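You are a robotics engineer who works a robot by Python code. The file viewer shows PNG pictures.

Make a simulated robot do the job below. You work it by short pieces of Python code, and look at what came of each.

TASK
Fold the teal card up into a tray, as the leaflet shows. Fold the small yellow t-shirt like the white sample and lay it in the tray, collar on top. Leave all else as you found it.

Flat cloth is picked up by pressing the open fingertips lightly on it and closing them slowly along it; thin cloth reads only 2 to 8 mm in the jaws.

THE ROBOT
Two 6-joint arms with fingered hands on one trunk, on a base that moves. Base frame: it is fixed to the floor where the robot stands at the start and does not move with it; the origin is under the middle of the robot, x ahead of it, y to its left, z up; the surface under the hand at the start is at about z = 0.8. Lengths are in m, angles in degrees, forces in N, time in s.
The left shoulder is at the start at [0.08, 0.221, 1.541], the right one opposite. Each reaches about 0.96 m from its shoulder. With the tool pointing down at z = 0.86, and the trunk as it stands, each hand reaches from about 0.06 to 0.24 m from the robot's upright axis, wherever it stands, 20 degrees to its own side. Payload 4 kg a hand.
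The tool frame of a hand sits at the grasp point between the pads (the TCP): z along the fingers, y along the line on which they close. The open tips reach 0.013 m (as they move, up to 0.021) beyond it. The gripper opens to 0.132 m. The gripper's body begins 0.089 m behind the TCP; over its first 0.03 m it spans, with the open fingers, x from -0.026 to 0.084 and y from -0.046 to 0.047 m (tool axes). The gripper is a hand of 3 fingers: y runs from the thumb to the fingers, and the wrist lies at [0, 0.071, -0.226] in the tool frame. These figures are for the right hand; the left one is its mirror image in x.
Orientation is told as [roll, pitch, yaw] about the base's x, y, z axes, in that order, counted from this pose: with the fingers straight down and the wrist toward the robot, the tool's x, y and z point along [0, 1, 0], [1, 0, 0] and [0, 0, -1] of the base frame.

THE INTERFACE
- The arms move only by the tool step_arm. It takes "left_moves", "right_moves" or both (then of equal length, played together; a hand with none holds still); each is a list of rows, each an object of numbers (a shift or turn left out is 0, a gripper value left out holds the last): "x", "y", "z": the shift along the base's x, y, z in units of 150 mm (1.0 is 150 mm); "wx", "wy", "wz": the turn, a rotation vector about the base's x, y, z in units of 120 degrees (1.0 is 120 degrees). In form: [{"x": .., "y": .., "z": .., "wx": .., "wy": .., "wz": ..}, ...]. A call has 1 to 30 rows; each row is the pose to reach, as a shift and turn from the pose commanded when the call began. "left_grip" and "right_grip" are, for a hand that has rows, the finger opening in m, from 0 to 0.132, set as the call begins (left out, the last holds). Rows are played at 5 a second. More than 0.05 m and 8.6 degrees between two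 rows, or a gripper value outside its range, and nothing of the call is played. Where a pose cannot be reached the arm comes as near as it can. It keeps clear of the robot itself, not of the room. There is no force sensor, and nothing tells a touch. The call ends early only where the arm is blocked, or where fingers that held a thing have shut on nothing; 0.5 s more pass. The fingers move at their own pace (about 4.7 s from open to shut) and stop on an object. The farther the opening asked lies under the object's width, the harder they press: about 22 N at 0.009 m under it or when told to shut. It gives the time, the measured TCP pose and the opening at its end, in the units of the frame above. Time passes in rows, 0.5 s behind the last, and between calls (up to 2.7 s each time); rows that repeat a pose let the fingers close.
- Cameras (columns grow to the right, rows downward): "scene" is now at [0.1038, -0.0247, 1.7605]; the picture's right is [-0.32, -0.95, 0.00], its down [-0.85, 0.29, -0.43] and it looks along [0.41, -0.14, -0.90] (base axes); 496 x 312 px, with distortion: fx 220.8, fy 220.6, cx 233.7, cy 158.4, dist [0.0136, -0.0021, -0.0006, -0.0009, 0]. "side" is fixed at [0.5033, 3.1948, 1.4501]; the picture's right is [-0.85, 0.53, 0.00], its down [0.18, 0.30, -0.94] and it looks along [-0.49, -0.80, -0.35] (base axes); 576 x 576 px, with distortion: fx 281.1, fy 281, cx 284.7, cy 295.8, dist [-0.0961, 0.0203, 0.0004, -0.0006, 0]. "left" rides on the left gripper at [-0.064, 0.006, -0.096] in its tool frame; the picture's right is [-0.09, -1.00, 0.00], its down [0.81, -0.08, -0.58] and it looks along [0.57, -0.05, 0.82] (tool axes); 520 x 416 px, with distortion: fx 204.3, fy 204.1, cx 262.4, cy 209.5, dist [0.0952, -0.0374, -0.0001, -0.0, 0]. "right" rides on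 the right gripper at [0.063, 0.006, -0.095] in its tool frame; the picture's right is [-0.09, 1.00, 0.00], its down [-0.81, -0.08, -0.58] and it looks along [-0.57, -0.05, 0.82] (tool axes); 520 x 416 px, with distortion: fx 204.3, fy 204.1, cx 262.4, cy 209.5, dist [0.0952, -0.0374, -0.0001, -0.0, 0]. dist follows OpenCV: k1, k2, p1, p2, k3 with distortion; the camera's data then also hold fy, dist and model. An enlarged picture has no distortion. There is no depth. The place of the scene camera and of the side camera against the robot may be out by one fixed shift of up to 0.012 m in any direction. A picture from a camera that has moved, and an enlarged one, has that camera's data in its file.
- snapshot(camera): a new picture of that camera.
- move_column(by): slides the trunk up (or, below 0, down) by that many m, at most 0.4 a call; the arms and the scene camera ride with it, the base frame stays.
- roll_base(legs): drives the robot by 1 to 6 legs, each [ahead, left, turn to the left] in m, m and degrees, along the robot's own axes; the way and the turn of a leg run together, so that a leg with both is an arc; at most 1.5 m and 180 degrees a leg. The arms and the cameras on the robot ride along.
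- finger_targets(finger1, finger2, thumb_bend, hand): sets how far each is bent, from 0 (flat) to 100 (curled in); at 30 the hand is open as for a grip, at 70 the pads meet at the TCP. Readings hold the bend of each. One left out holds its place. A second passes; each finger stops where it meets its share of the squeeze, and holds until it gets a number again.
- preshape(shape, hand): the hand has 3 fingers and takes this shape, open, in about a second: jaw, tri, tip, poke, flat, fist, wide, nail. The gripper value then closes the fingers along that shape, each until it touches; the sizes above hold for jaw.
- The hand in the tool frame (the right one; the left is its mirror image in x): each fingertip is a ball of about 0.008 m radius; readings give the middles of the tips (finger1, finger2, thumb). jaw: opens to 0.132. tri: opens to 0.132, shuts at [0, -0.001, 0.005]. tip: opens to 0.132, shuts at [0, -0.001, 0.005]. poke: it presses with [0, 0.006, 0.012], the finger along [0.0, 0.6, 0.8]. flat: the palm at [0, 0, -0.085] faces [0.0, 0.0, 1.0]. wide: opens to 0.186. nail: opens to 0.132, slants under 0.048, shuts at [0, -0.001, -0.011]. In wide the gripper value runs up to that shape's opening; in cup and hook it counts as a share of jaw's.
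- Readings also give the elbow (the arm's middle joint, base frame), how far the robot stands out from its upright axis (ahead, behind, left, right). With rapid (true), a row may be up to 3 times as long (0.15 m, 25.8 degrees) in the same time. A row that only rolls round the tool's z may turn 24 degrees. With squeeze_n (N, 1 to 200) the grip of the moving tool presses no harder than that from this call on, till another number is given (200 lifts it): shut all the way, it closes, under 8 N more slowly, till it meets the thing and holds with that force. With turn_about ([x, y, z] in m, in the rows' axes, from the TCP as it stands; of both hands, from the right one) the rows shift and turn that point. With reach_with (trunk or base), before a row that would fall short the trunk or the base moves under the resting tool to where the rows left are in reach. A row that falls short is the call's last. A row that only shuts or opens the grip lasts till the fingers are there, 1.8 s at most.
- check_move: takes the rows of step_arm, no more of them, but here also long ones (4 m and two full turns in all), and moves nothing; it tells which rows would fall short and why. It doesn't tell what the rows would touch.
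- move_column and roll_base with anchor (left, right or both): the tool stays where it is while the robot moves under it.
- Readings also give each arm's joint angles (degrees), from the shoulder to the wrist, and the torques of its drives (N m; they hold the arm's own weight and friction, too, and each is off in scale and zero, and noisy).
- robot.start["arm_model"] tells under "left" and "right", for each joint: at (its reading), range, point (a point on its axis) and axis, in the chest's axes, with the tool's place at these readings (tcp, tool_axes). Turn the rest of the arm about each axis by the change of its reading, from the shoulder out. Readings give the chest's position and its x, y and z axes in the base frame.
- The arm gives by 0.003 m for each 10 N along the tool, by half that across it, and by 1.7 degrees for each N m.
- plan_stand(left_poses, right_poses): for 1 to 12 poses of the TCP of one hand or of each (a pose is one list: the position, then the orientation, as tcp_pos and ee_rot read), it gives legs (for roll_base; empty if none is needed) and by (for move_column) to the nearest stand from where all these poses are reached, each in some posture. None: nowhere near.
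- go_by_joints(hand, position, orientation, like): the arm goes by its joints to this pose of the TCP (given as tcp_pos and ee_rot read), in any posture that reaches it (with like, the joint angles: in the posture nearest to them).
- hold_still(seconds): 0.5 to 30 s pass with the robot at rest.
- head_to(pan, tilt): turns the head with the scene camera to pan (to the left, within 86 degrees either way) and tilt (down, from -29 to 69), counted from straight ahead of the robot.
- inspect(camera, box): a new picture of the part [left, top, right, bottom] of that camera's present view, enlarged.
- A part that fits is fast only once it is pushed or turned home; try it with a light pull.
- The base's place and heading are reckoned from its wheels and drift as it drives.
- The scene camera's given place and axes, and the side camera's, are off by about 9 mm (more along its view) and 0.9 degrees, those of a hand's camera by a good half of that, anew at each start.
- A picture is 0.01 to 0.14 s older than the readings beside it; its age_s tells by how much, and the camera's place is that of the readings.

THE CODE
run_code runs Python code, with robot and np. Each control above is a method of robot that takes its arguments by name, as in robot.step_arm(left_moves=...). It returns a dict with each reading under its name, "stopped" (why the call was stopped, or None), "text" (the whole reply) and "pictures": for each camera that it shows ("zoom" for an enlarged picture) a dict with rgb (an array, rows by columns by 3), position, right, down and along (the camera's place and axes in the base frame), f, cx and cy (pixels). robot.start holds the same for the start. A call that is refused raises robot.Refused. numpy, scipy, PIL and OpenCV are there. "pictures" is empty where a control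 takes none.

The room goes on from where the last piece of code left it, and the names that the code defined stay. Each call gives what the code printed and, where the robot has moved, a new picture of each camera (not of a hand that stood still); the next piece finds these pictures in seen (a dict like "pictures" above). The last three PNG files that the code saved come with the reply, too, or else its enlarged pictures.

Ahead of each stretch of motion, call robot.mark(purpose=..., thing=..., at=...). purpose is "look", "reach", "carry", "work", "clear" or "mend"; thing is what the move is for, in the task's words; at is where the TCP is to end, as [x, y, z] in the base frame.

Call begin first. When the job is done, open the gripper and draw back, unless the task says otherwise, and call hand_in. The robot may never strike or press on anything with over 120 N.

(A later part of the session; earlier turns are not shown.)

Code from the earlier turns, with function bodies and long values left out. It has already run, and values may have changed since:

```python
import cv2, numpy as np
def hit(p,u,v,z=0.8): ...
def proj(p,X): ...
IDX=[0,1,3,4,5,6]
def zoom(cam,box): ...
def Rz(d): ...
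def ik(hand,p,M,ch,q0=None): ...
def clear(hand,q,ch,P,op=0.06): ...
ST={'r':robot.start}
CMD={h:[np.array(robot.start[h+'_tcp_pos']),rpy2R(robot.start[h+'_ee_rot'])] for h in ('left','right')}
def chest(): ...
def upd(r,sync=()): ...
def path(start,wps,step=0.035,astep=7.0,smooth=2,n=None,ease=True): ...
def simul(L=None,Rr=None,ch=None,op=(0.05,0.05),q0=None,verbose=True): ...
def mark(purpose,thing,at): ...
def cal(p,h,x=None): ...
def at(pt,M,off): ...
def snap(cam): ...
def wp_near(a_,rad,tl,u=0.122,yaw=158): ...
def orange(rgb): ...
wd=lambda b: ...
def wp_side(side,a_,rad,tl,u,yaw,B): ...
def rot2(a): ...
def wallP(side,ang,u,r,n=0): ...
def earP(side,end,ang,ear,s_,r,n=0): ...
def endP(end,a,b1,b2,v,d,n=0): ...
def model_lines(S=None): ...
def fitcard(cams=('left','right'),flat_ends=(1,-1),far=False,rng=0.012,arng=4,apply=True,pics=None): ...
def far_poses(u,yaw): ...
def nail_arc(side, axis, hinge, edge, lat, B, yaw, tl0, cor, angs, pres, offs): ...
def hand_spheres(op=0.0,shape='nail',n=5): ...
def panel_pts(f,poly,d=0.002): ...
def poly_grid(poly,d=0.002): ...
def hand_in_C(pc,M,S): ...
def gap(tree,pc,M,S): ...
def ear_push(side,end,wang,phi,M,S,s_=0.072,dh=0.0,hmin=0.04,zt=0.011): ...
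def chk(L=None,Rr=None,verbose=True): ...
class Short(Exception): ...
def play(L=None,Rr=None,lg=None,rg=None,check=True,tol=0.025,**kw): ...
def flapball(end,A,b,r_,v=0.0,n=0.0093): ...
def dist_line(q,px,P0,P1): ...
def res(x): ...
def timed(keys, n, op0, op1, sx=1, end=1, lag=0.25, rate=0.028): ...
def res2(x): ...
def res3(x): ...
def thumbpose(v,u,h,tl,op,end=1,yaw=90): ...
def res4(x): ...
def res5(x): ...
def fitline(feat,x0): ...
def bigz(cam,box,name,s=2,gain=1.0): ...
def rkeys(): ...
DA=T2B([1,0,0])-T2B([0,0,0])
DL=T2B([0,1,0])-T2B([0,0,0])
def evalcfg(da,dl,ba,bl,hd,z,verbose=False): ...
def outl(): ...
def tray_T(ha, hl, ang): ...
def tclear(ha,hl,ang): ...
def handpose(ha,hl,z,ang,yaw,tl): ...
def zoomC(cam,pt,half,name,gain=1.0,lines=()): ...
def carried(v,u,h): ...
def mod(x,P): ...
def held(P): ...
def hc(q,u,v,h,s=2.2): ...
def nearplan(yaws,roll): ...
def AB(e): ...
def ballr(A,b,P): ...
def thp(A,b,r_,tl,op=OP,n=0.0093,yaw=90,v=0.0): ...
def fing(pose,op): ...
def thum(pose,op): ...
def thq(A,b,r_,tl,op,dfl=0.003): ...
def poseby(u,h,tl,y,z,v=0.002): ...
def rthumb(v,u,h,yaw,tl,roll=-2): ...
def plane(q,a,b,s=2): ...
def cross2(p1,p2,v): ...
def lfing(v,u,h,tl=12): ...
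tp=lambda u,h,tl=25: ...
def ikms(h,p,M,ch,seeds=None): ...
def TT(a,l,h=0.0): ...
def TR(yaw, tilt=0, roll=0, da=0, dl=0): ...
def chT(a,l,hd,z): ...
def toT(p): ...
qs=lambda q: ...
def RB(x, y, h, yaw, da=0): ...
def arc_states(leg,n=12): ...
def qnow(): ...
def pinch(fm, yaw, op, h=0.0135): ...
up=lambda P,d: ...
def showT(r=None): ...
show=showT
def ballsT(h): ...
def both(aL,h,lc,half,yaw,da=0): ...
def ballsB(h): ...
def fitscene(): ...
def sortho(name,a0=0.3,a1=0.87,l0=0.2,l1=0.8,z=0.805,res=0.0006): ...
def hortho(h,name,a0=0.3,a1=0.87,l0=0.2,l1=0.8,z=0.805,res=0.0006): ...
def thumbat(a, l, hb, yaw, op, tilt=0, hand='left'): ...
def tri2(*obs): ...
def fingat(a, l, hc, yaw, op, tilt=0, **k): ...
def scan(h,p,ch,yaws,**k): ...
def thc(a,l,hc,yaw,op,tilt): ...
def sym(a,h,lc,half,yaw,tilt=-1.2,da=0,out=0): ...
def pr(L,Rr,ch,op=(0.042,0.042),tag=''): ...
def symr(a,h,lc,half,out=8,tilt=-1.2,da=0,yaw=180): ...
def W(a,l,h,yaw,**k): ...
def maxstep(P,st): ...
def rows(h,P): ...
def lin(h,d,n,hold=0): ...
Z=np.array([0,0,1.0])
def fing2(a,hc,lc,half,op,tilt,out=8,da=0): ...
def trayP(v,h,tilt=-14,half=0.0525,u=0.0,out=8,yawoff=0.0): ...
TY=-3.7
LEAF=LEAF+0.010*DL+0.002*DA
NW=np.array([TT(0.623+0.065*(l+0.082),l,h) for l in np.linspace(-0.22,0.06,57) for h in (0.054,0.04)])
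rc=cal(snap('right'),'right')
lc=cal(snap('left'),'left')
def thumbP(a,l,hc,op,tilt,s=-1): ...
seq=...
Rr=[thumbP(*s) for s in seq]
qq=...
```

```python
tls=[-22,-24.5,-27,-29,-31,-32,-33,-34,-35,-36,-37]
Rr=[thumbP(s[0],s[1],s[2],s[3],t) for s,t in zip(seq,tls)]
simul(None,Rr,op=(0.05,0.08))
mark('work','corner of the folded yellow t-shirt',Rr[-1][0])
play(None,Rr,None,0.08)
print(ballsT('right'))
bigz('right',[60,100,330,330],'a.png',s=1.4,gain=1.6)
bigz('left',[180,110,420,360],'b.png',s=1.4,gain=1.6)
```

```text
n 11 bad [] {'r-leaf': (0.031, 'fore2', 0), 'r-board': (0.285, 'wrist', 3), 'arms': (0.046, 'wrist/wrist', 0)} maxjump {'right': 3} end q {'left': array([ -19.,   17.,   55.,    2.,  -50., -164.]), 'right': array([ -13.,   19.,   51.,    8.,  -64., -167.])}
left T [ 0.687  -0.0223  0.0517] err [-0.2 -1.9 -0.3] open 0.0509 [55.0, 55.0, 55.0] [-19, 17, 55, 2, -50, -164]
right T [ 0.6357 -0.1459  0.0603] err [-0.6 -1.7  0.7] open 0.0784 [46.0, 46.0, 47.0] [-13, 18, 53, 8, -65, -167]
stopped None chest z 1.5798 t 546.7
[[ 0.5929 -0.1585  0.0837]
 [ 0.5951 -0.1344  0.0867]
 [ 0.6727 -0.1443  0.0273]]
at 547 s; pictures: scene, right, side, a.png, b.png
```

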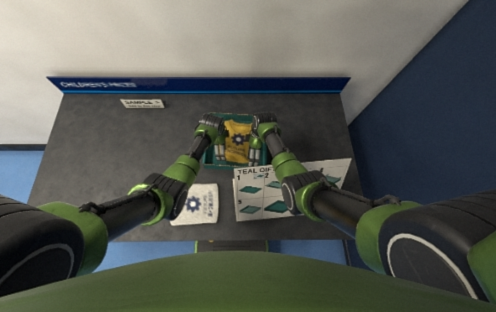

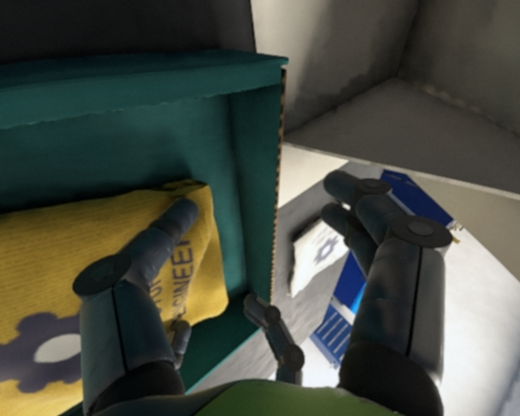

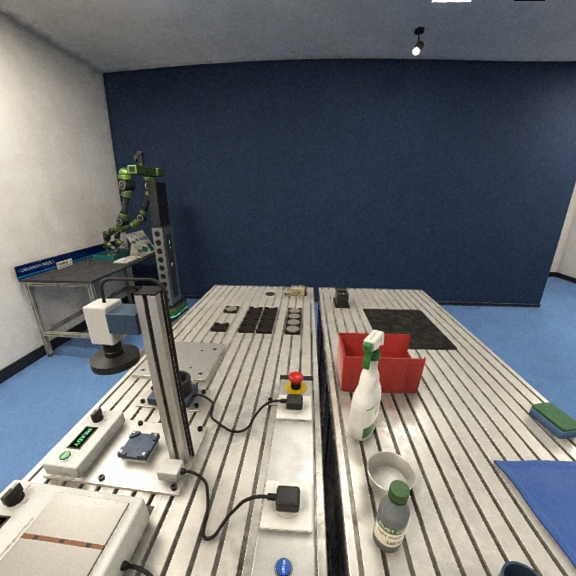

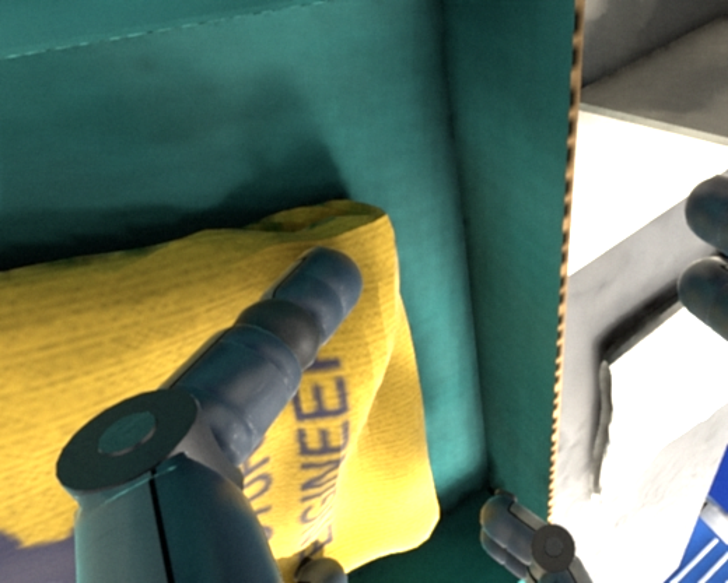

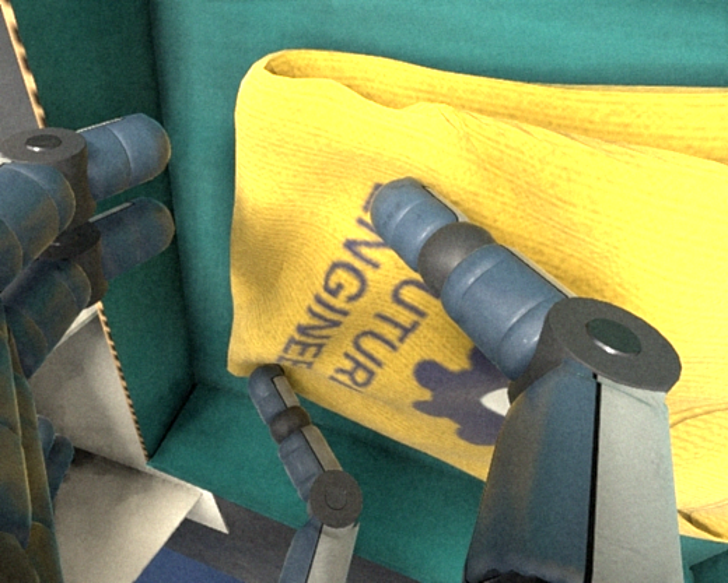

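```python
wl=[[CMD['left'][0]+0.05*Z+0.008*DA,CMD['left'][1]],W(0.70,0.03,0.19,-172,tilt=-12,dl=6),W(0.68,0.16,0.27,-155,tilt=-4)]
wr=[[CMD['right'][0]+0.05*Z+0.012*DA,CMD['right'][1]],W(0.69,-0.18,0.20,166,tilt=-22,dl=-6),W(0.72,-0.31,0.29,148,tilt=-6)]
L=path(CMD['left'],wl,n=13); Rr=path(CMD['right'],wr,n=13)
print(maxstep(L,CMD['left']),maxstep(Rr,CMD['right']))
q,bad,worst=simul(L,Rr,op=(0.09,0.09))
assert not bad and worst['r-leaf'][0]>0.02
mark('clear','folded yellow t-shirt',Rr[-1][0])
play(L,Rr,0.09,0.09)
sortho('a.png',0.34,0.96,-0.28,0.28,0.818,0.0006)
zoomC('scene',TT(0.76,-0.08,0.02),36,'b.png',1.0)
p=proj(snap('side'),TT(0.66,-0.03,0.04))[0]; bigz('side',[p[0]-22,p[1]-22,p[0]+22,p[1]+22],'c.png',s=1.6)
```

```text
(np.float64(0.027798915255781407), np.float64(3.9344883458741817)) (np.float64(0.02887754511278428), np.float64(4.9751411529722285))
n 13 bad [] {'l-leaf': (0.11, 'fore2', 0), 'l-board': (0.282, 't', 2), 'r-leaf': (0.041, 'fore', 0), 'r-board': (0.287, 't', 12), 'arms': (0.065, 'wrist/wrist', 0)} maxjump {'left': 7, 'right': 7} end q {'left': array([  -4.,   -1.,  113.,  -17.,  -81., -153.]), 'right': array([   0.,    8.,  106.,  -17.,  -85., -152.])}
left T [0.6794 0.1579 0.2695] err [-0.6 -2.1 -0.5] open 0.0893 [43.0, 43.0, 43.0] [-4, -1, 114, -17, -81, -153]
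right T [ 0.7192 -0.3124  0.2901] err [-0.8 -2.4  0.1] open 0.0915 [43.0, 43.0, 42.0] [1, 8, 107, -17, -85, -152]
stopped None chest z 1.5797 t 549.9
at 550 s; pictures: scene, right, left, side, a.png, b.png, c.png
```

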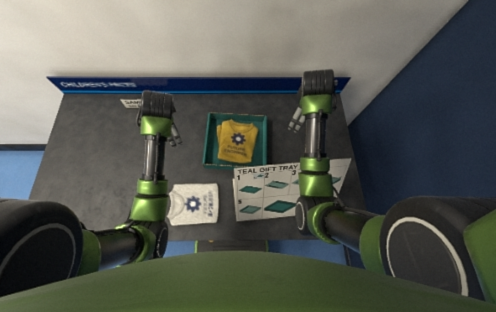

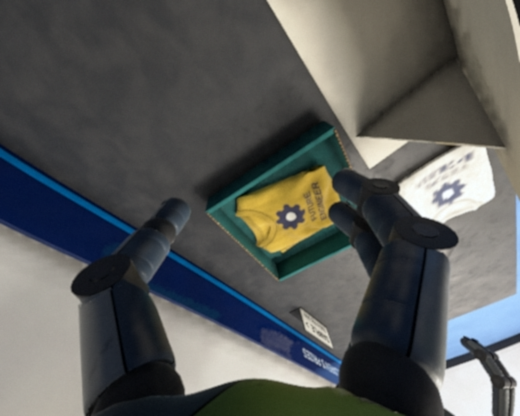

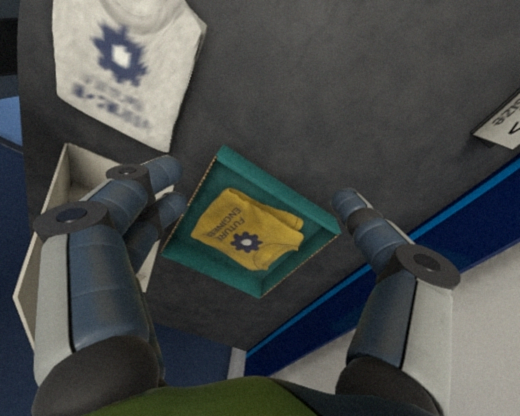

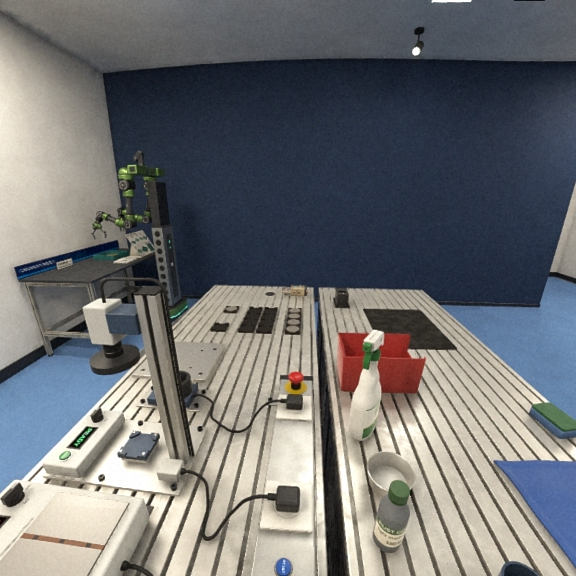

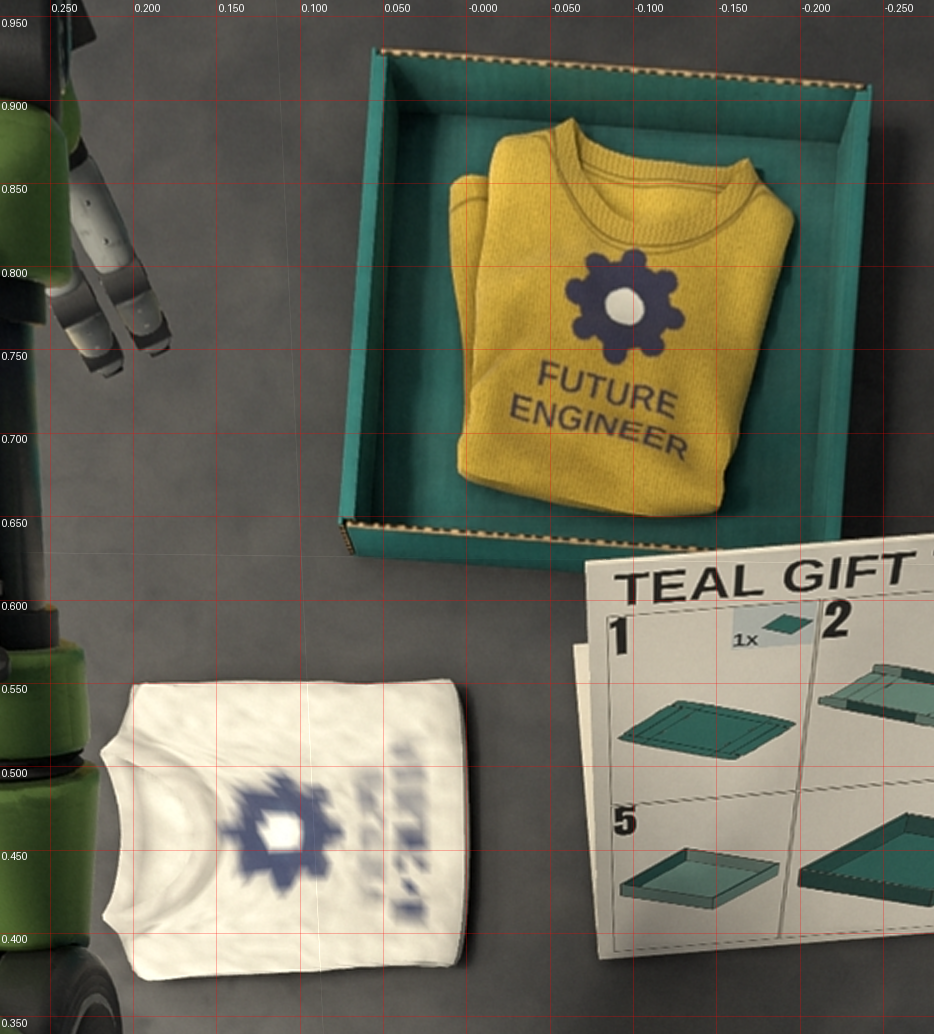

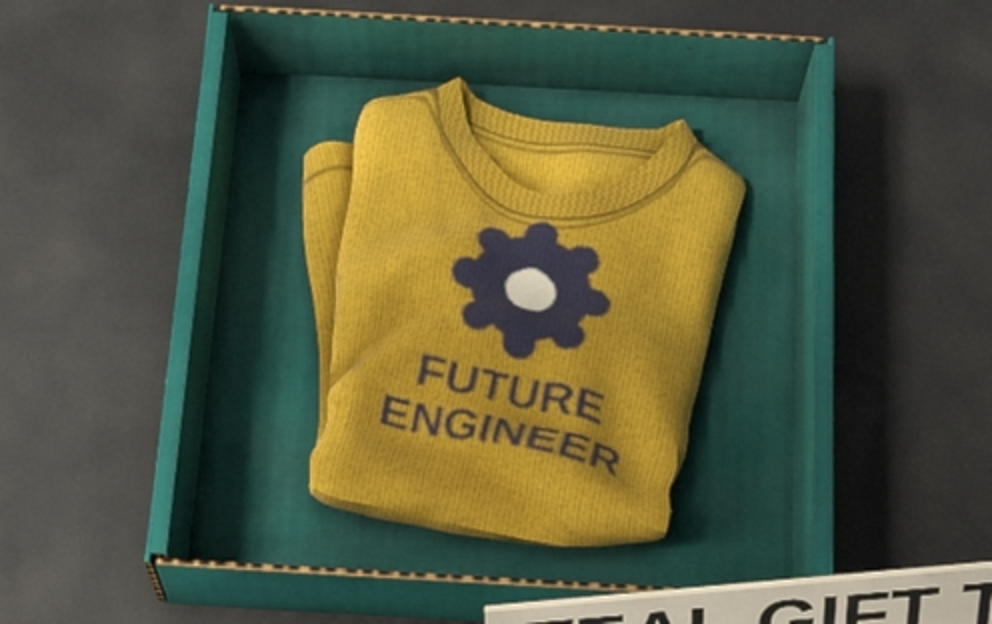

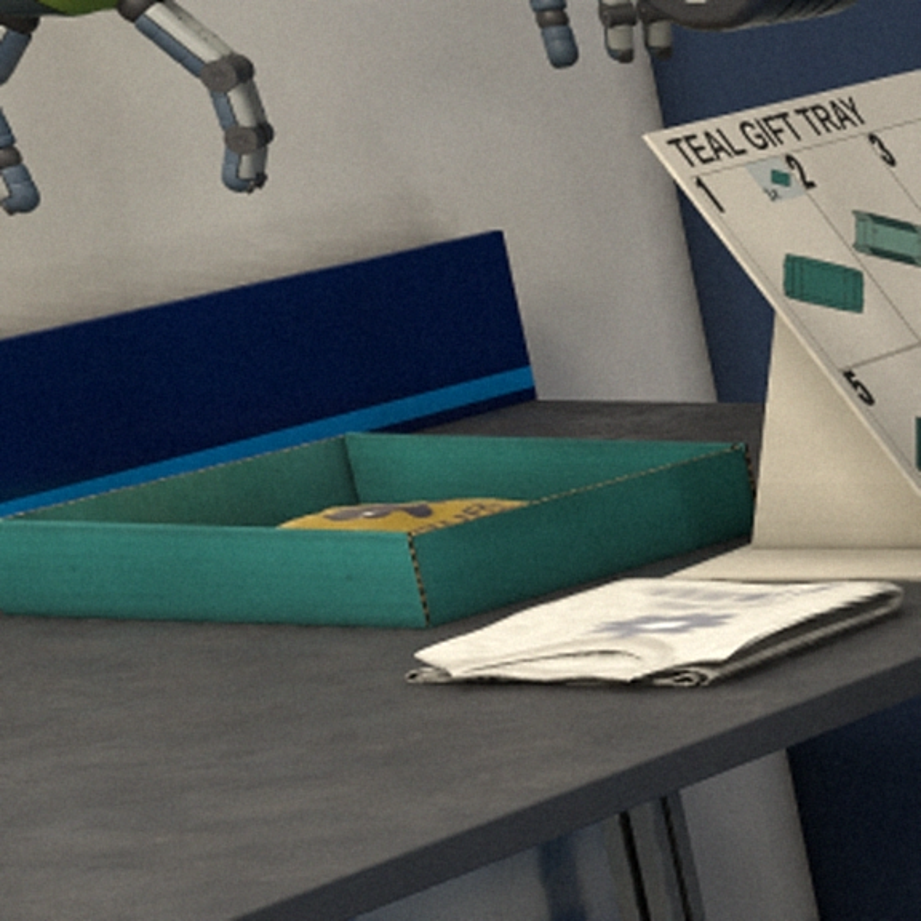

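```python
ZL=cal(zoom('left',[165,160,335,290]),'left'); ZR=cal(zoom('right',[205,140,360,275]),'right'); ZS=cal(zoom('scene',[200,108,275,172]),'scene')
from PIL import Image
for nm,zz,g in (('a.png',ZL,1.7),('b.png',ZR,1.2),('c.png',ZS,1.1)):
    im=np.clip(zz['rgb'].astype(float)*g,0,255).astype(np.uint8); print(im.shape)
    Image.fromarray(im).resize((im.shape[1]*2,im.shape[0]*2),Image.LANCZOS).save(nm)
```

```text
(417, 520, 3)
(417, 520, 3)
(312, 496, 3)
at 550 s; pictures: a.png, b.png, c.png
```

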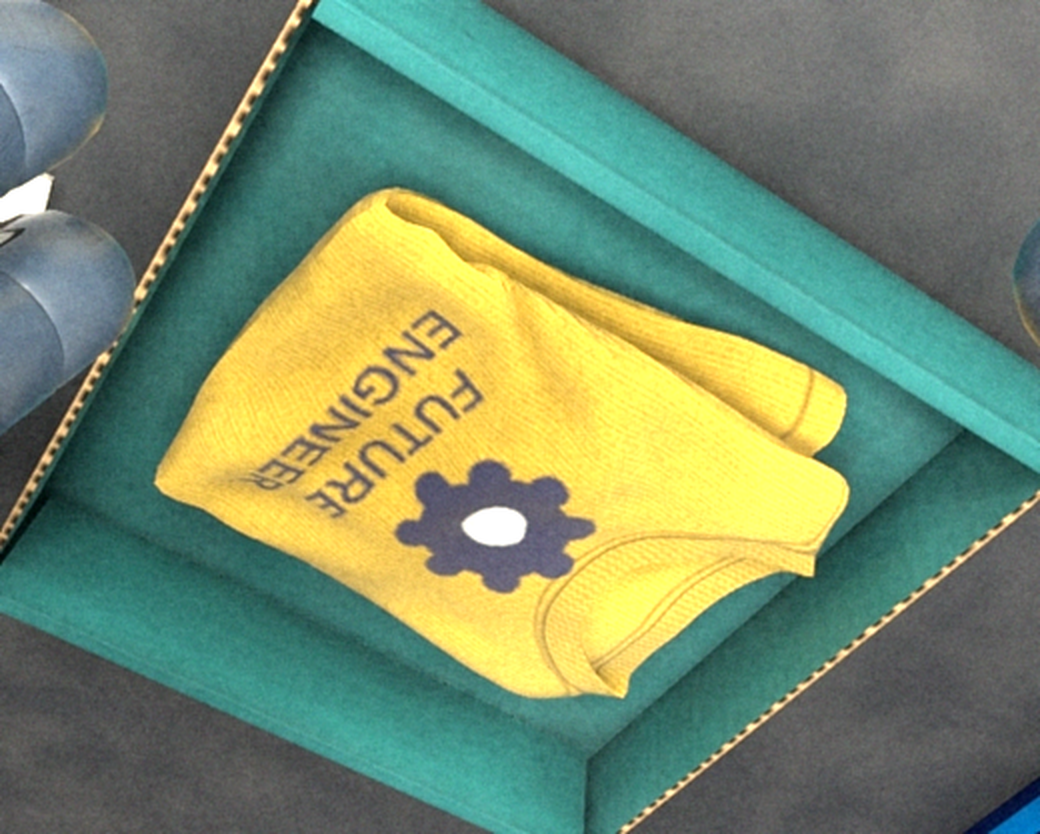

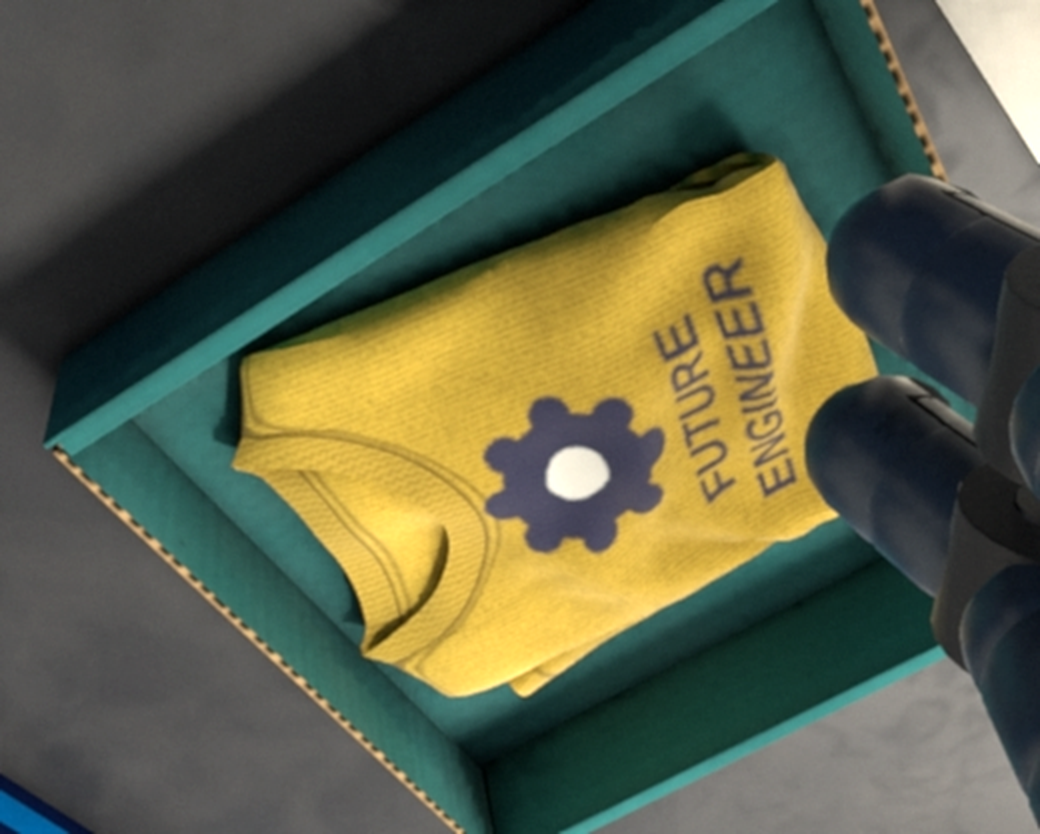

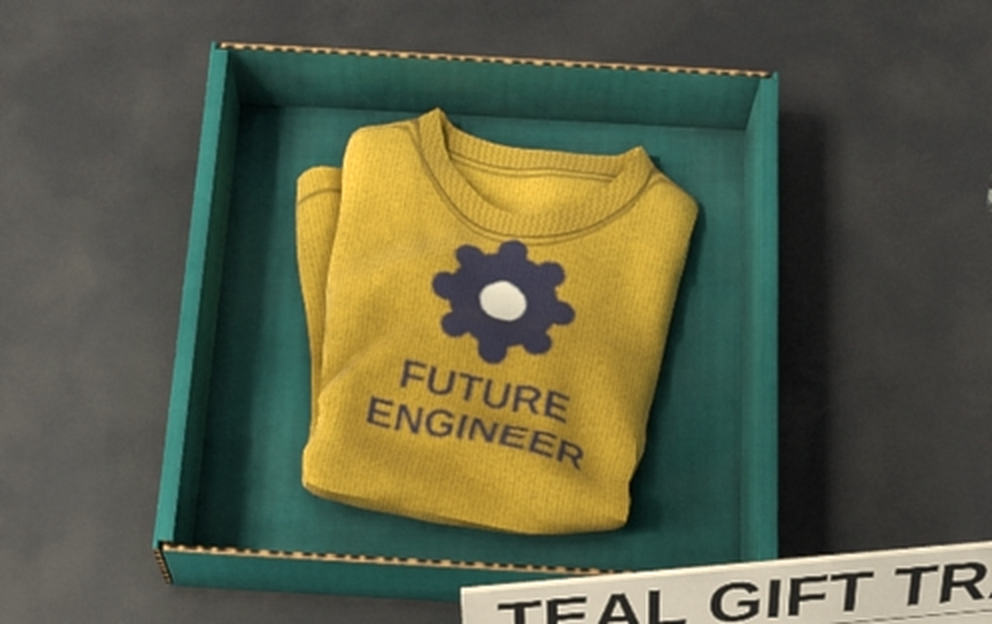

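```python
F={'collar L':((813,574),(364,654),(439,108)),'collar R':((624,697),(232,465),(642,147)),'shoulder L':((849,486),(452,695),(353,131)),'shoulder R':((525,697),(243,358),(698,203)),
 'hem L':((845,395),(524,696),(298,175)),'gear':((494,526),(578,472),(503,300)),'fold L':((390,189),None,(305,485)),'fold R':((156,482),(772,156),(626,524)),
 'F':((475,400),(712,497),(405,368)),'R':((262,485),(738,265),(580,462)),'E0':((455,325),(770,493),(372,405)),'neck low':((545,595),(492,530),(520,238))}
PT={}
for k,(a,b,c) in F.items():
    obs=[(z,p[0]/2,p[1]/2) for z,p in ((ZL,a),(ZR,b),(ZS,c)) if p]
    PT[k],res=tri2(*obs); print(k,PT[k],res)
for nm,p in (('tray FL',(213,43)),('tray FR',(778,73)),('tray NL',(154,544))): print(nm,np.round(toT(hit(ZS,p[0]/2,p[1]/2,0.854)),4))
import cv2
pts=np.array([PT[k][:2] for k in ('collar L','collar R','shoulder L','shoulder R','hem L','fold L','fold R')]+[toT(hit(ZS,520/2,534/2,0.815))[:2]],np.float32)
print(cv2.minAreaRect(pts*1000))
c=pts-pts.mean(0)
for ang in (-4,-8,-12):
    e=np.array([np.cos(np.radians(ang)),np.sin(np.radians(ang))]); print(ang,np.ptp(c@e),np.ptp(c@np.array([-e[1],e[0]])))
```

```text
collar L [ 0.889  -0.0635  0.0176] [0.0004, 0.0003, 0.0006]
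collar R [ 0.8662 -0.1697  0.0155] [0.0004, 0.0001, 0.0004]
shoulder L [ 0.8751 -0.0191  0.0178] [0.0017, 0.0011, 0.0006]
shoulder R [ 0.8342 -0.1987  0.0113] [0.0009, 0.0008, 0.001]
hem L [0.8541 0.0098 0.0103] [0.0029, 0.0029, 0.0001]
gear [ 0.7674 -0.0945  0.0341] [0.0003, 0.0005, 0.0008]
fold L [0.6766 0.0039 0.0179] [0.0004, 0.0004]
fold R [ 0.6524 -0.1519  0.0257] [0.0006, 0.0005, 0.0009]
F [ 0.7349 -0.0468  0.0303] [0.0012, 0.0009, 0.0018]
R [ 0.6833 -0.1286  0.0297] [0.0037, 0.0031, 0.0016]
E0 [ 0.7172 -0.0285  0.0238] [0.0006, 0.0012, 0.0008]
neck low [ 0.7979 -0.1039  0.0459] [0.0026, 0.0037, 0.0013]
tray FL [0.9066 0.0512 0.054 ]
tray FR [ 0.8854 -0.2367  0.054 ]
tray NL [0.6339 0.0711 0.054 ]
((772.8073120117188, -77.11026763916016), (207.30157470703125, 225.2360076904297), 76.33922576904297)
-4 0.23463667955572487 0.2093802536781078
-8 0.23032415102240028 0.2092404299528926
-12 0.22488950637739719 0.20808120788572138
at 550 s; pictures: none, as the robot has not moved
```

```python
def thumbQ(a,l,hc,op,tilt,s,yaw=180,out=4):
    M=TR(yaw,tilt=tilt,dl=s*out); return at(TT(a,l,hc),M,np.array([0,-(op/2+0.009),0.0045]))
FW=np.array([TT(0.9066+0.0736*(l-0.0512),l,h) for l in np.linspace(-0.237,0.051,59) for h in (0.054,0.04,0.02)]+
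            [TT(a,0.0512-0.073*(a-0.9066)-0.008,0.054) for a in np.linspace(0.634,0.906,55)]+[TT(a,-0.2367-0.073*(a-0.8854)+0.008,0.054) for a in np.linspace(0.613,0.885,55)]+
            [TT(0.6339+0.0736*(l-0.0711),l,0.054) for l in np.linspace(-0.217,0.071,59)])
q0={h:np.array(ST['r'][h+'_joint angles'],float) for h in ('left','right')}
for ba,z in ((0.185,1.50),(0.185,1.46),(0.265,1.58),(0.265,1.54),(0.23,1.54)):
    ch=chT(ba,-0.059,-0.9,z)
    for (pl,pr_) in (((0.868,-0.030),(0.825,-0.185)),((0.866,0.004),(0.846,-0.156))):
        Lp=thumbQ(*pl,0.0165,0.12,-15,1,yaw=-172); Rp=thumbQ(*pr_,0.0165,0.12,-15,-1,yaw=168)
        q,bad,worst=simul([Lp],[Rp],ch,op=(0.12,0.12),q0=q0,verbose=False)
        print(ba,z,bad,worst['r-leaf'],worst['l-leaf'],worst['arms'],np.round(q['left'][IDX]),np.round(q['right'][IDX]),[clear(h,q[h],ch,FW,0.12) for h in q])
```

```text
0.185 1.5 [] (-0.004, 'fore', 0) (0.096, 'elb', 0) (0.076, 'wrist/wrist', 0) [ -18.   33.   41.  -10.  -51. -147.] [ -12.   20.   62.   -7.  -58. -154.] [(0.012, 't'), (0.023, 't')]
0.185 1.5 [] (0.005, 'elb', 0) (0.109, 'elb', 0) (0.077, 'wrist/wrist', 0) [ -15.   29.   47.   -8.  -53. -152.] [ -15.   25.   54.   -8.  -56. -150.] [(0.016, 't'), (0.023, 't')]
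0.185 1.46 [] (-0.03, 'fore', 0) (0.082, 'elb', 0) (0.076, 'wrist/wrist', 0) [ -18.   30.   54.   -9.  -60. -149.] [ -12.   19.   71.   -6.  -66. -155.] [(0.012, 't'), (0.023, 't')]
0.185 1.46 [] (-0.027, 'elb', 0) (0.098, 'elb', 0) (0.077, 'wrist/wrist', 0) [ -15.   27.   58.   -7.  -61. -153.] [ -15.   23.   64.   -8.  -64. -151.] [(0.016, 't'), (0.023, 't')]
0.265 1.58 [] (0.03, 'fore', 0) (0.125, 'elb', 0) (0.076, 'wrist/wrist', 0) [ -21.   23.   43.  -13.  -43. -141.] [ -14.   10.   61.   -9.  -49. -149.] [(0.012, 't'), (0.023, 't')]
0.265 1.58 [] (0.042, 'elb', 0) (0.134, 'elb', 0) (0.077, 'wrist/wrist', 0) [ -18.   20.   48.  -11.  -45. -147.] [ -17.   16.   54.  -11.  -47. -145.] [(0.016, 't'), (0.023, 't')]
0.265 1.54 [] (0.003, 'fore', 0) (0.105, 'elb', 0) (0.076, 'wrist/wrist', 0) [ -21.   19.   57.  -11.  -53. -144.] [ -14.    8.   72.   -8.  -56. -151.] [(0.012, 't'), (0.023, 't')]
0.265 1.54 [] (0.008, 'elb', 0) (0.118, 'elb', 0) (0.077, 'wrist/wrist', 0) [ -18.   16.   61.   -9.  -53. -149.] [ -17.   13.   66.  -10.  -55. -147.] [(0.016, 't'), (0.023, 't')]
0.23 1.54 [] (0.01, 'fore', 0) (0.107, 'elb', 0) (0.076, 'wrist/wrist', 0) [ -20.   26.   45.  -11.  -49. -145.] [ -13.   14.   64.   -8.  -54. -152.] [(0.012, 't'), (0.023, 't')]
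0.23 1.54 [] (0.019, 'elb', 0) (0.119, 'elb', 0) (0.077, 'wrist/wrist', 0) [ -16.   23.   50.   -9.  -50. -150.] [ -16.   19.   56.   -9.  -52. -148.] [(0.016, 't'), (0.023, 't')]
at 550 s; pictures: none, as the robot has not moved
```

```python
Lp=thumbQ(0.866,-0.030,0.05,0.12,-15,1,yaw=-172); Rp=thumbQ(0.825,-0.185,0.05,0.12,-18,-1,yaw=168)
ch=chT(0.245,-0.06,-0.9,1.58)
for pl,pr_ in (((0.868,-0.030),(0.825,-0.185)),((0.866,0.004),(0.846,-0.156))):
    simul([thumbQ(*pl,0.0165,0.12,-15,1,yaw=-172)],[thumbQ(*pr_,0.0165,0.12,-18,-1,yaw=168)],ch,op=(0.12,0.12))
mark('mend','shoulders of the folded yellow t-shirt',Rp[0])
r=upd(robot.roll_base(legs=[[0.06,0,0]]),sync=('left','right')); show(r)
print(r['robot x, y, heading'], toT(np.r_[r['robot x, y, heading'][:2],0.8]))
L=path(CMD['left'],[[Lp[0]+0.08*Z+0.04*DL,Lp[1]],Lp],n=11); Rr=path(CMD['right'],[[Rp[0]+0.09*Z-0.03*DL+0.005*DA,Rp[1]],Rp],n=11)
print(maxstep(L,CMD['left']),maxstep(Rr,CMD['right']))
q,bad,worst=simul(L,Rr,op=(0.12,0.12))
assert not bad and worst['r-leaf'][0]>0.03
play(L,Rr,0.12,0.12)
for h in ('left','right'): print(h,ballsT(h))
hortho('left','a.png',0.76,0.93,-0.12,0.07,0.813,0.00025)
hortho('right','b.png',0.74,0.91,-0.25,-0.06,0.813,0.00025)
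```

```text
n 1 bad [] {'l-leaf': (0.13, 'elb', 0), 'l-board': (0.171, 't', 0), 'r-leaf': (0.043, 'fore', 0), 'r-board': (0.211, 't', 0), 'arms': (0.076, 'wrist/wrist', 0)} maxjump {'left': 80, 'right': 53} end q {'left': array([ -20.,   28.,   34.,  -13.,  -40., -141.]), 'right': array([ -13.,   16.,   54.,   -7.,  -49., -152.])}
n 1 bad [] {'l-leaf': (0.137, 'elb', 0), 'l-board': (0.173, 't', 0), 'r-leaf': (0.058, 'elb', 0), 'r-board': (0.19, 't', 0), 'arms': (0.078, 'wrist/wrist', 0)} maxjump {'left': 73, 'right': 62} end q {'left': array([ -17.,   24.,   41.,  -11.,  -42., -147.]), 'right': array([ -16.,   22.,   45.,   -8.,  -47., -148.])}
left T [0.737  0.1572 0.2709] err [0. 0. 0.] open 0.0893 [43.0, 43.0, 43.0] [-4, -1, 114, -17, -81, -153]
right T [ 0.7768 -0.3129  0.2913] err [0. 0. 0.] open 0.0915 [43.0, 43.0, 42.0] [1, 8, 107, -17, -85, -152]
stopped None chest z 1.5798 t 551.9
[0.1627, -0.191, -36.6] [ 0.2439 -0.0589  0.    ]
(np.float64(0.031724036446957794), np.float64(3.0797939714950457)) (np.float64(0.028269097405483286), np.float64(3.881789011787105))
n 11 bad [] {'l-leaf': (0.131, 'elb', 10), 'l-board': (0.173, 't', 8), 'r-leaf': (0.051, 'elb', 10), 'r-board': (0.21, 't', 8), 'arms': (0.075, 'wrist/wrist', 10)} maxjump {'left': 8, 'right': 5} end q {'left': array([ -21.,   25.,   46.,  -12.,  -48., -143.]), 'right': array([ -12.,   14.,   62.,   -6.,  -56., -154.])}
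left T [ 0.8035 -0.0377  0.0717] err [ 2.4 -0.2 -1.1] open 0.1197 [34.0, 34.0, 34.0] [-21, 24, 48, -12, -49, -143]
right T [ 0.764  -0.1735  0.0754] err [ 1.8 -0.  -1.1] open 0.121 [34.0, 34.0, 33.0] [-12, 14, 64, -6, -56, -154]
stopped None chest z 1.5798 t 554.7
left [[ 0.7362 -0.0343  0.084 ]
 [ 0.7391 -0.0592  0.0855]
 [ 0.8684 -0.0295  0.0492]]
right [[ 0.6973 -0.1725  0.0909]
 [ 0.7016 -0.1489  0.094 ]
 [ 0.8271 -0.1853  0.0493]]
at 555 s; pictures: scene, right, left, side, a.png, b.png
```

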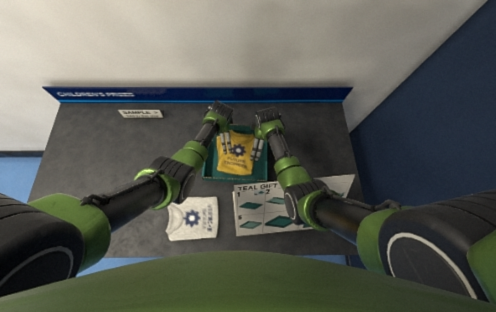

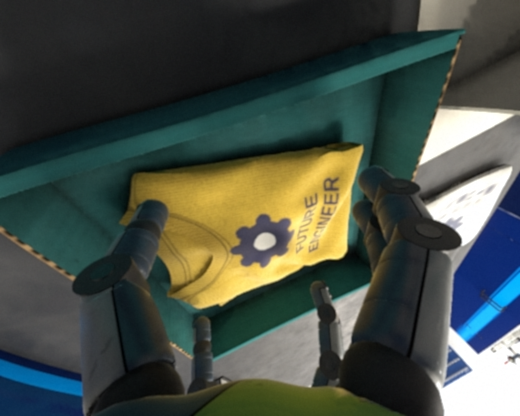

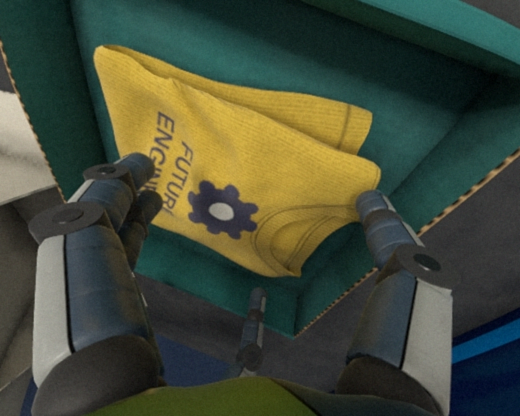

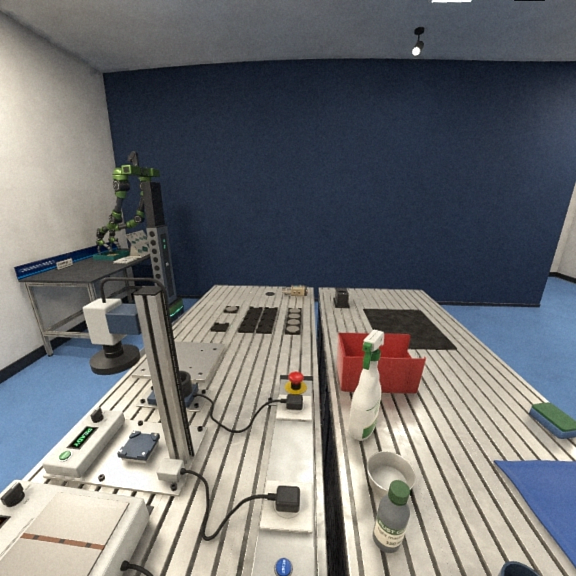

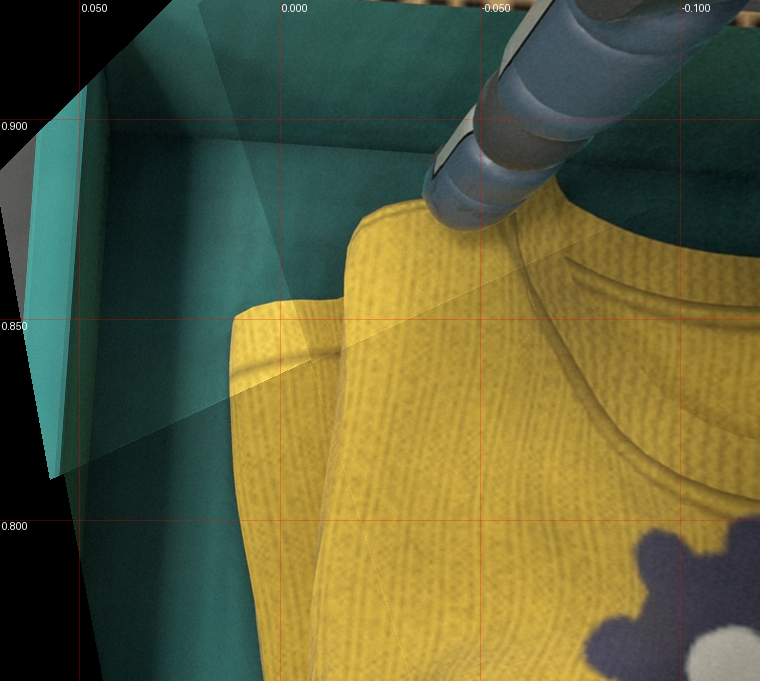

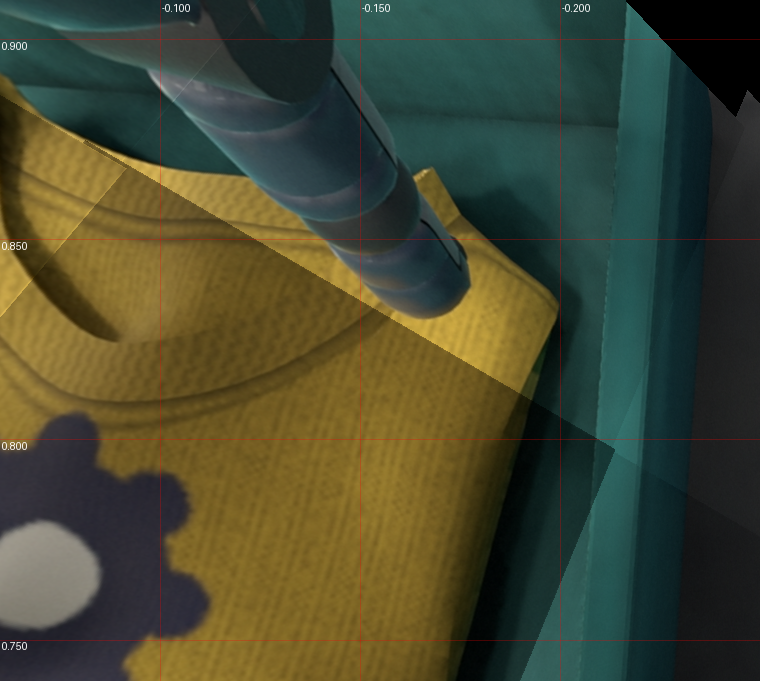

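```python
mark('mend','shoulders of the folded yellow t-shirt',CMD['right'][0]-0.032*Z)
dl_=-0.0322*Z-0.0005*DA; dr_=-0.0322*Z-0.001*DA
play(path(CMD['left'],[[CMD['left'][0]+dl_,CMD['left'][1]]],n=4),path(CMD['right'],[[CMD['right'][0]+dr_,CMD['right'][1]]],n=4))
for h in ('left','right'): print(h,ballsT(h))
bigz('left',[230,90,420,290],'a.png',s=1.3,gain=1.6)
bigz('right',[90,130,280,320],'b.png',s=1.3,gain=1.6)
```

```text
left T [ 0.8034 -0.0378  0.0392] err [ 2.7 -0.3 -1.4] open 0.1197 [34.0, 34.0, 34.0] [-21, 29, 33, -14, -40, -140]
right T [ 0.764  -0.1736  0.0439] err [ 2.8 -0.2 -0.4] open 0.121 [34.0, 34.0, 33.0] [-12, 16, 55, -6, -50, -153]
stopped None chest z 1.5798 t 556.0
left [[ 0.7361 -0.0344  0.0515]
 [ 0.739  -0.0593  0.053 ]
 [ 0.8682 -0.0296  0.0167]]
right [[ 0.6972 -0.1727  0.0593]
 [ 0.7016 -0.149   0.0624]
 [ 0.8271 -0.1847  0.0164]]
at 556 s; pictures: scene, right, left, side, a.png, b.png
```

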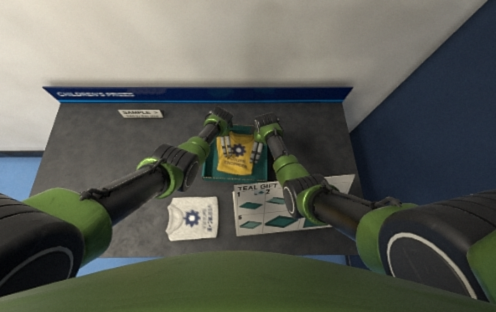

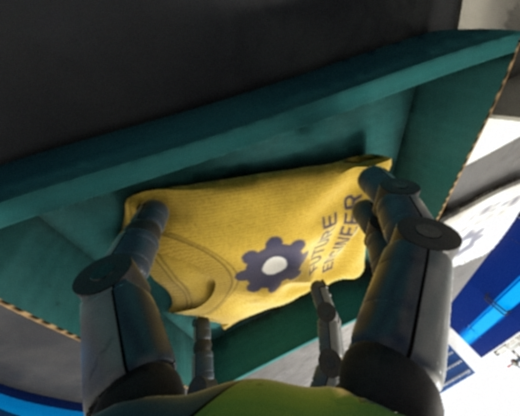

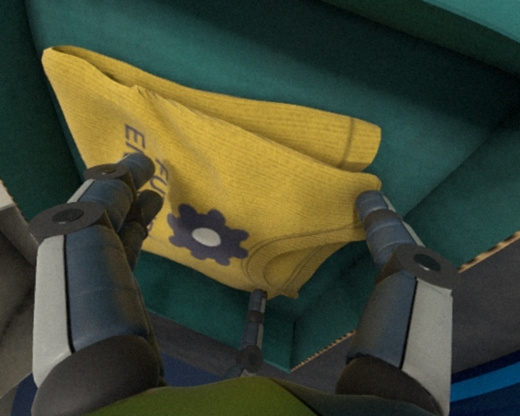

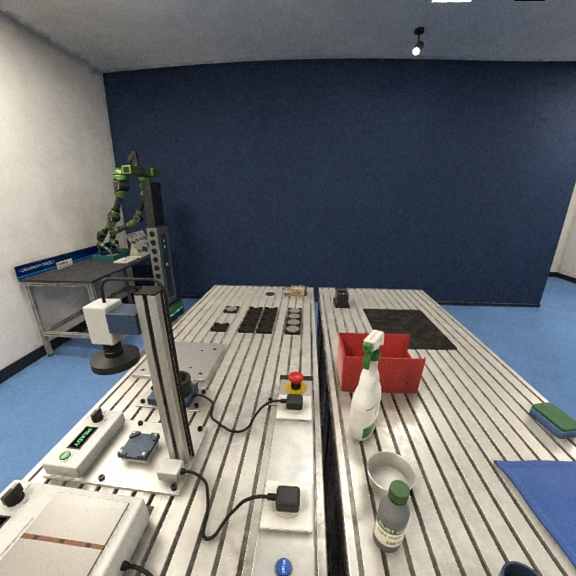

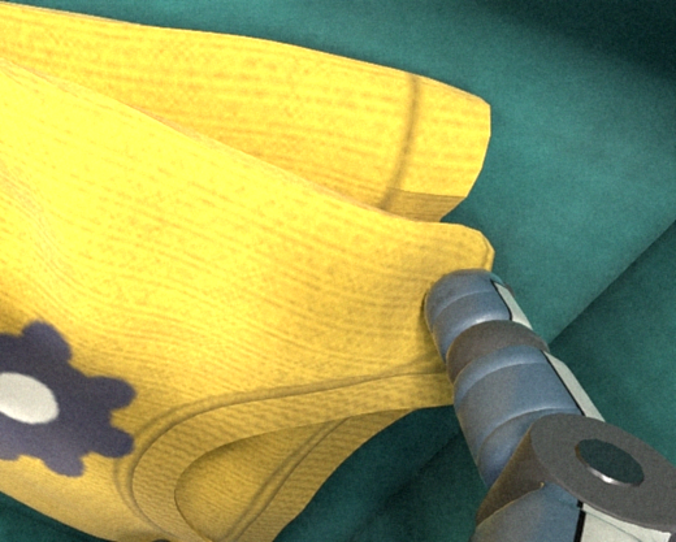

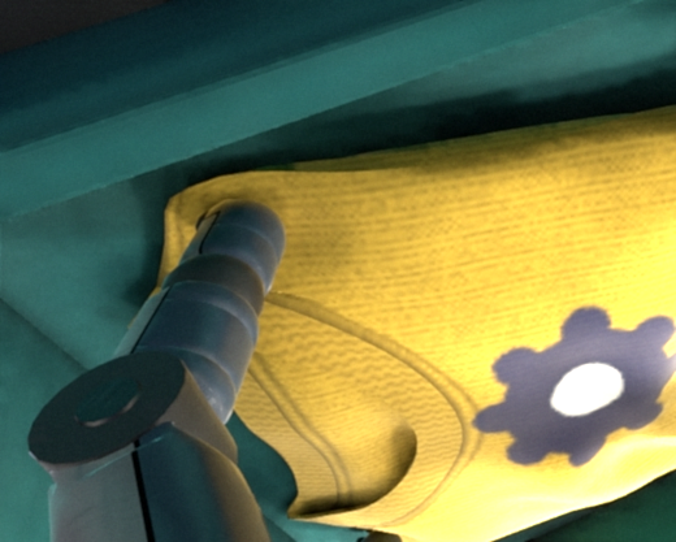

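```python
def slide(h,dz,d,n=8):
    p,M=CMD[h]; return [[p+dz*Z,M]]+[[p+dz*Z+d*(k+1)/n,M] for k in range(n)]
L=slide('left',-0.0018,-0.001*DA+0.030*DL); Rr=slide('right',-0.0003,0.018*DA+0.026*DL)
mark('mend','shoulders of the folded yellow t-shirt',Rr[-1][0])
play(L,Rr)
for h in ('left','right'): print(h,ballsT(h))
hortho('left','a.png',0.62,0.93,-0.20,0.08,0.813,0.0004)
hortho('right','b.png',0.62,0.93,-0.25,0.03,0.813,0.0004)
sortho('c.png',0.58,0.96,-0.27,0.10,0.815,0.0005)
```

```text
left T [ 0.8023 -0.0076  0.0371] err [ 2.6 -0.  -1.7] open 0.1197 [34.0, 34.0, 34.0] [-18, 26, 38, -12, -41, -145]
right T [ 0.7813 -0.1477  0.0428] err [ 2.1 -0.2 -1.2] open 0.119 [34.0, 34.0, 34.0] [-15, 21, 47, -8, -48, -149]
stopped None chest z 1.5798 t 558.2
left [[ 0.735  -0.0042  0.0494]
 [ 0.7379 -0.0291  0.0509]
 [ 0.8671  0.0006  0.0146]]
right [[ 0.7146 -0.1466  0.0583]
 [ 0.719  -0.123   0.0614]
 [ 0.8445 -0.1594  0.0167]]
at 558 s; pictures: scene, right, left, side, a.png, b.png, c.png
```

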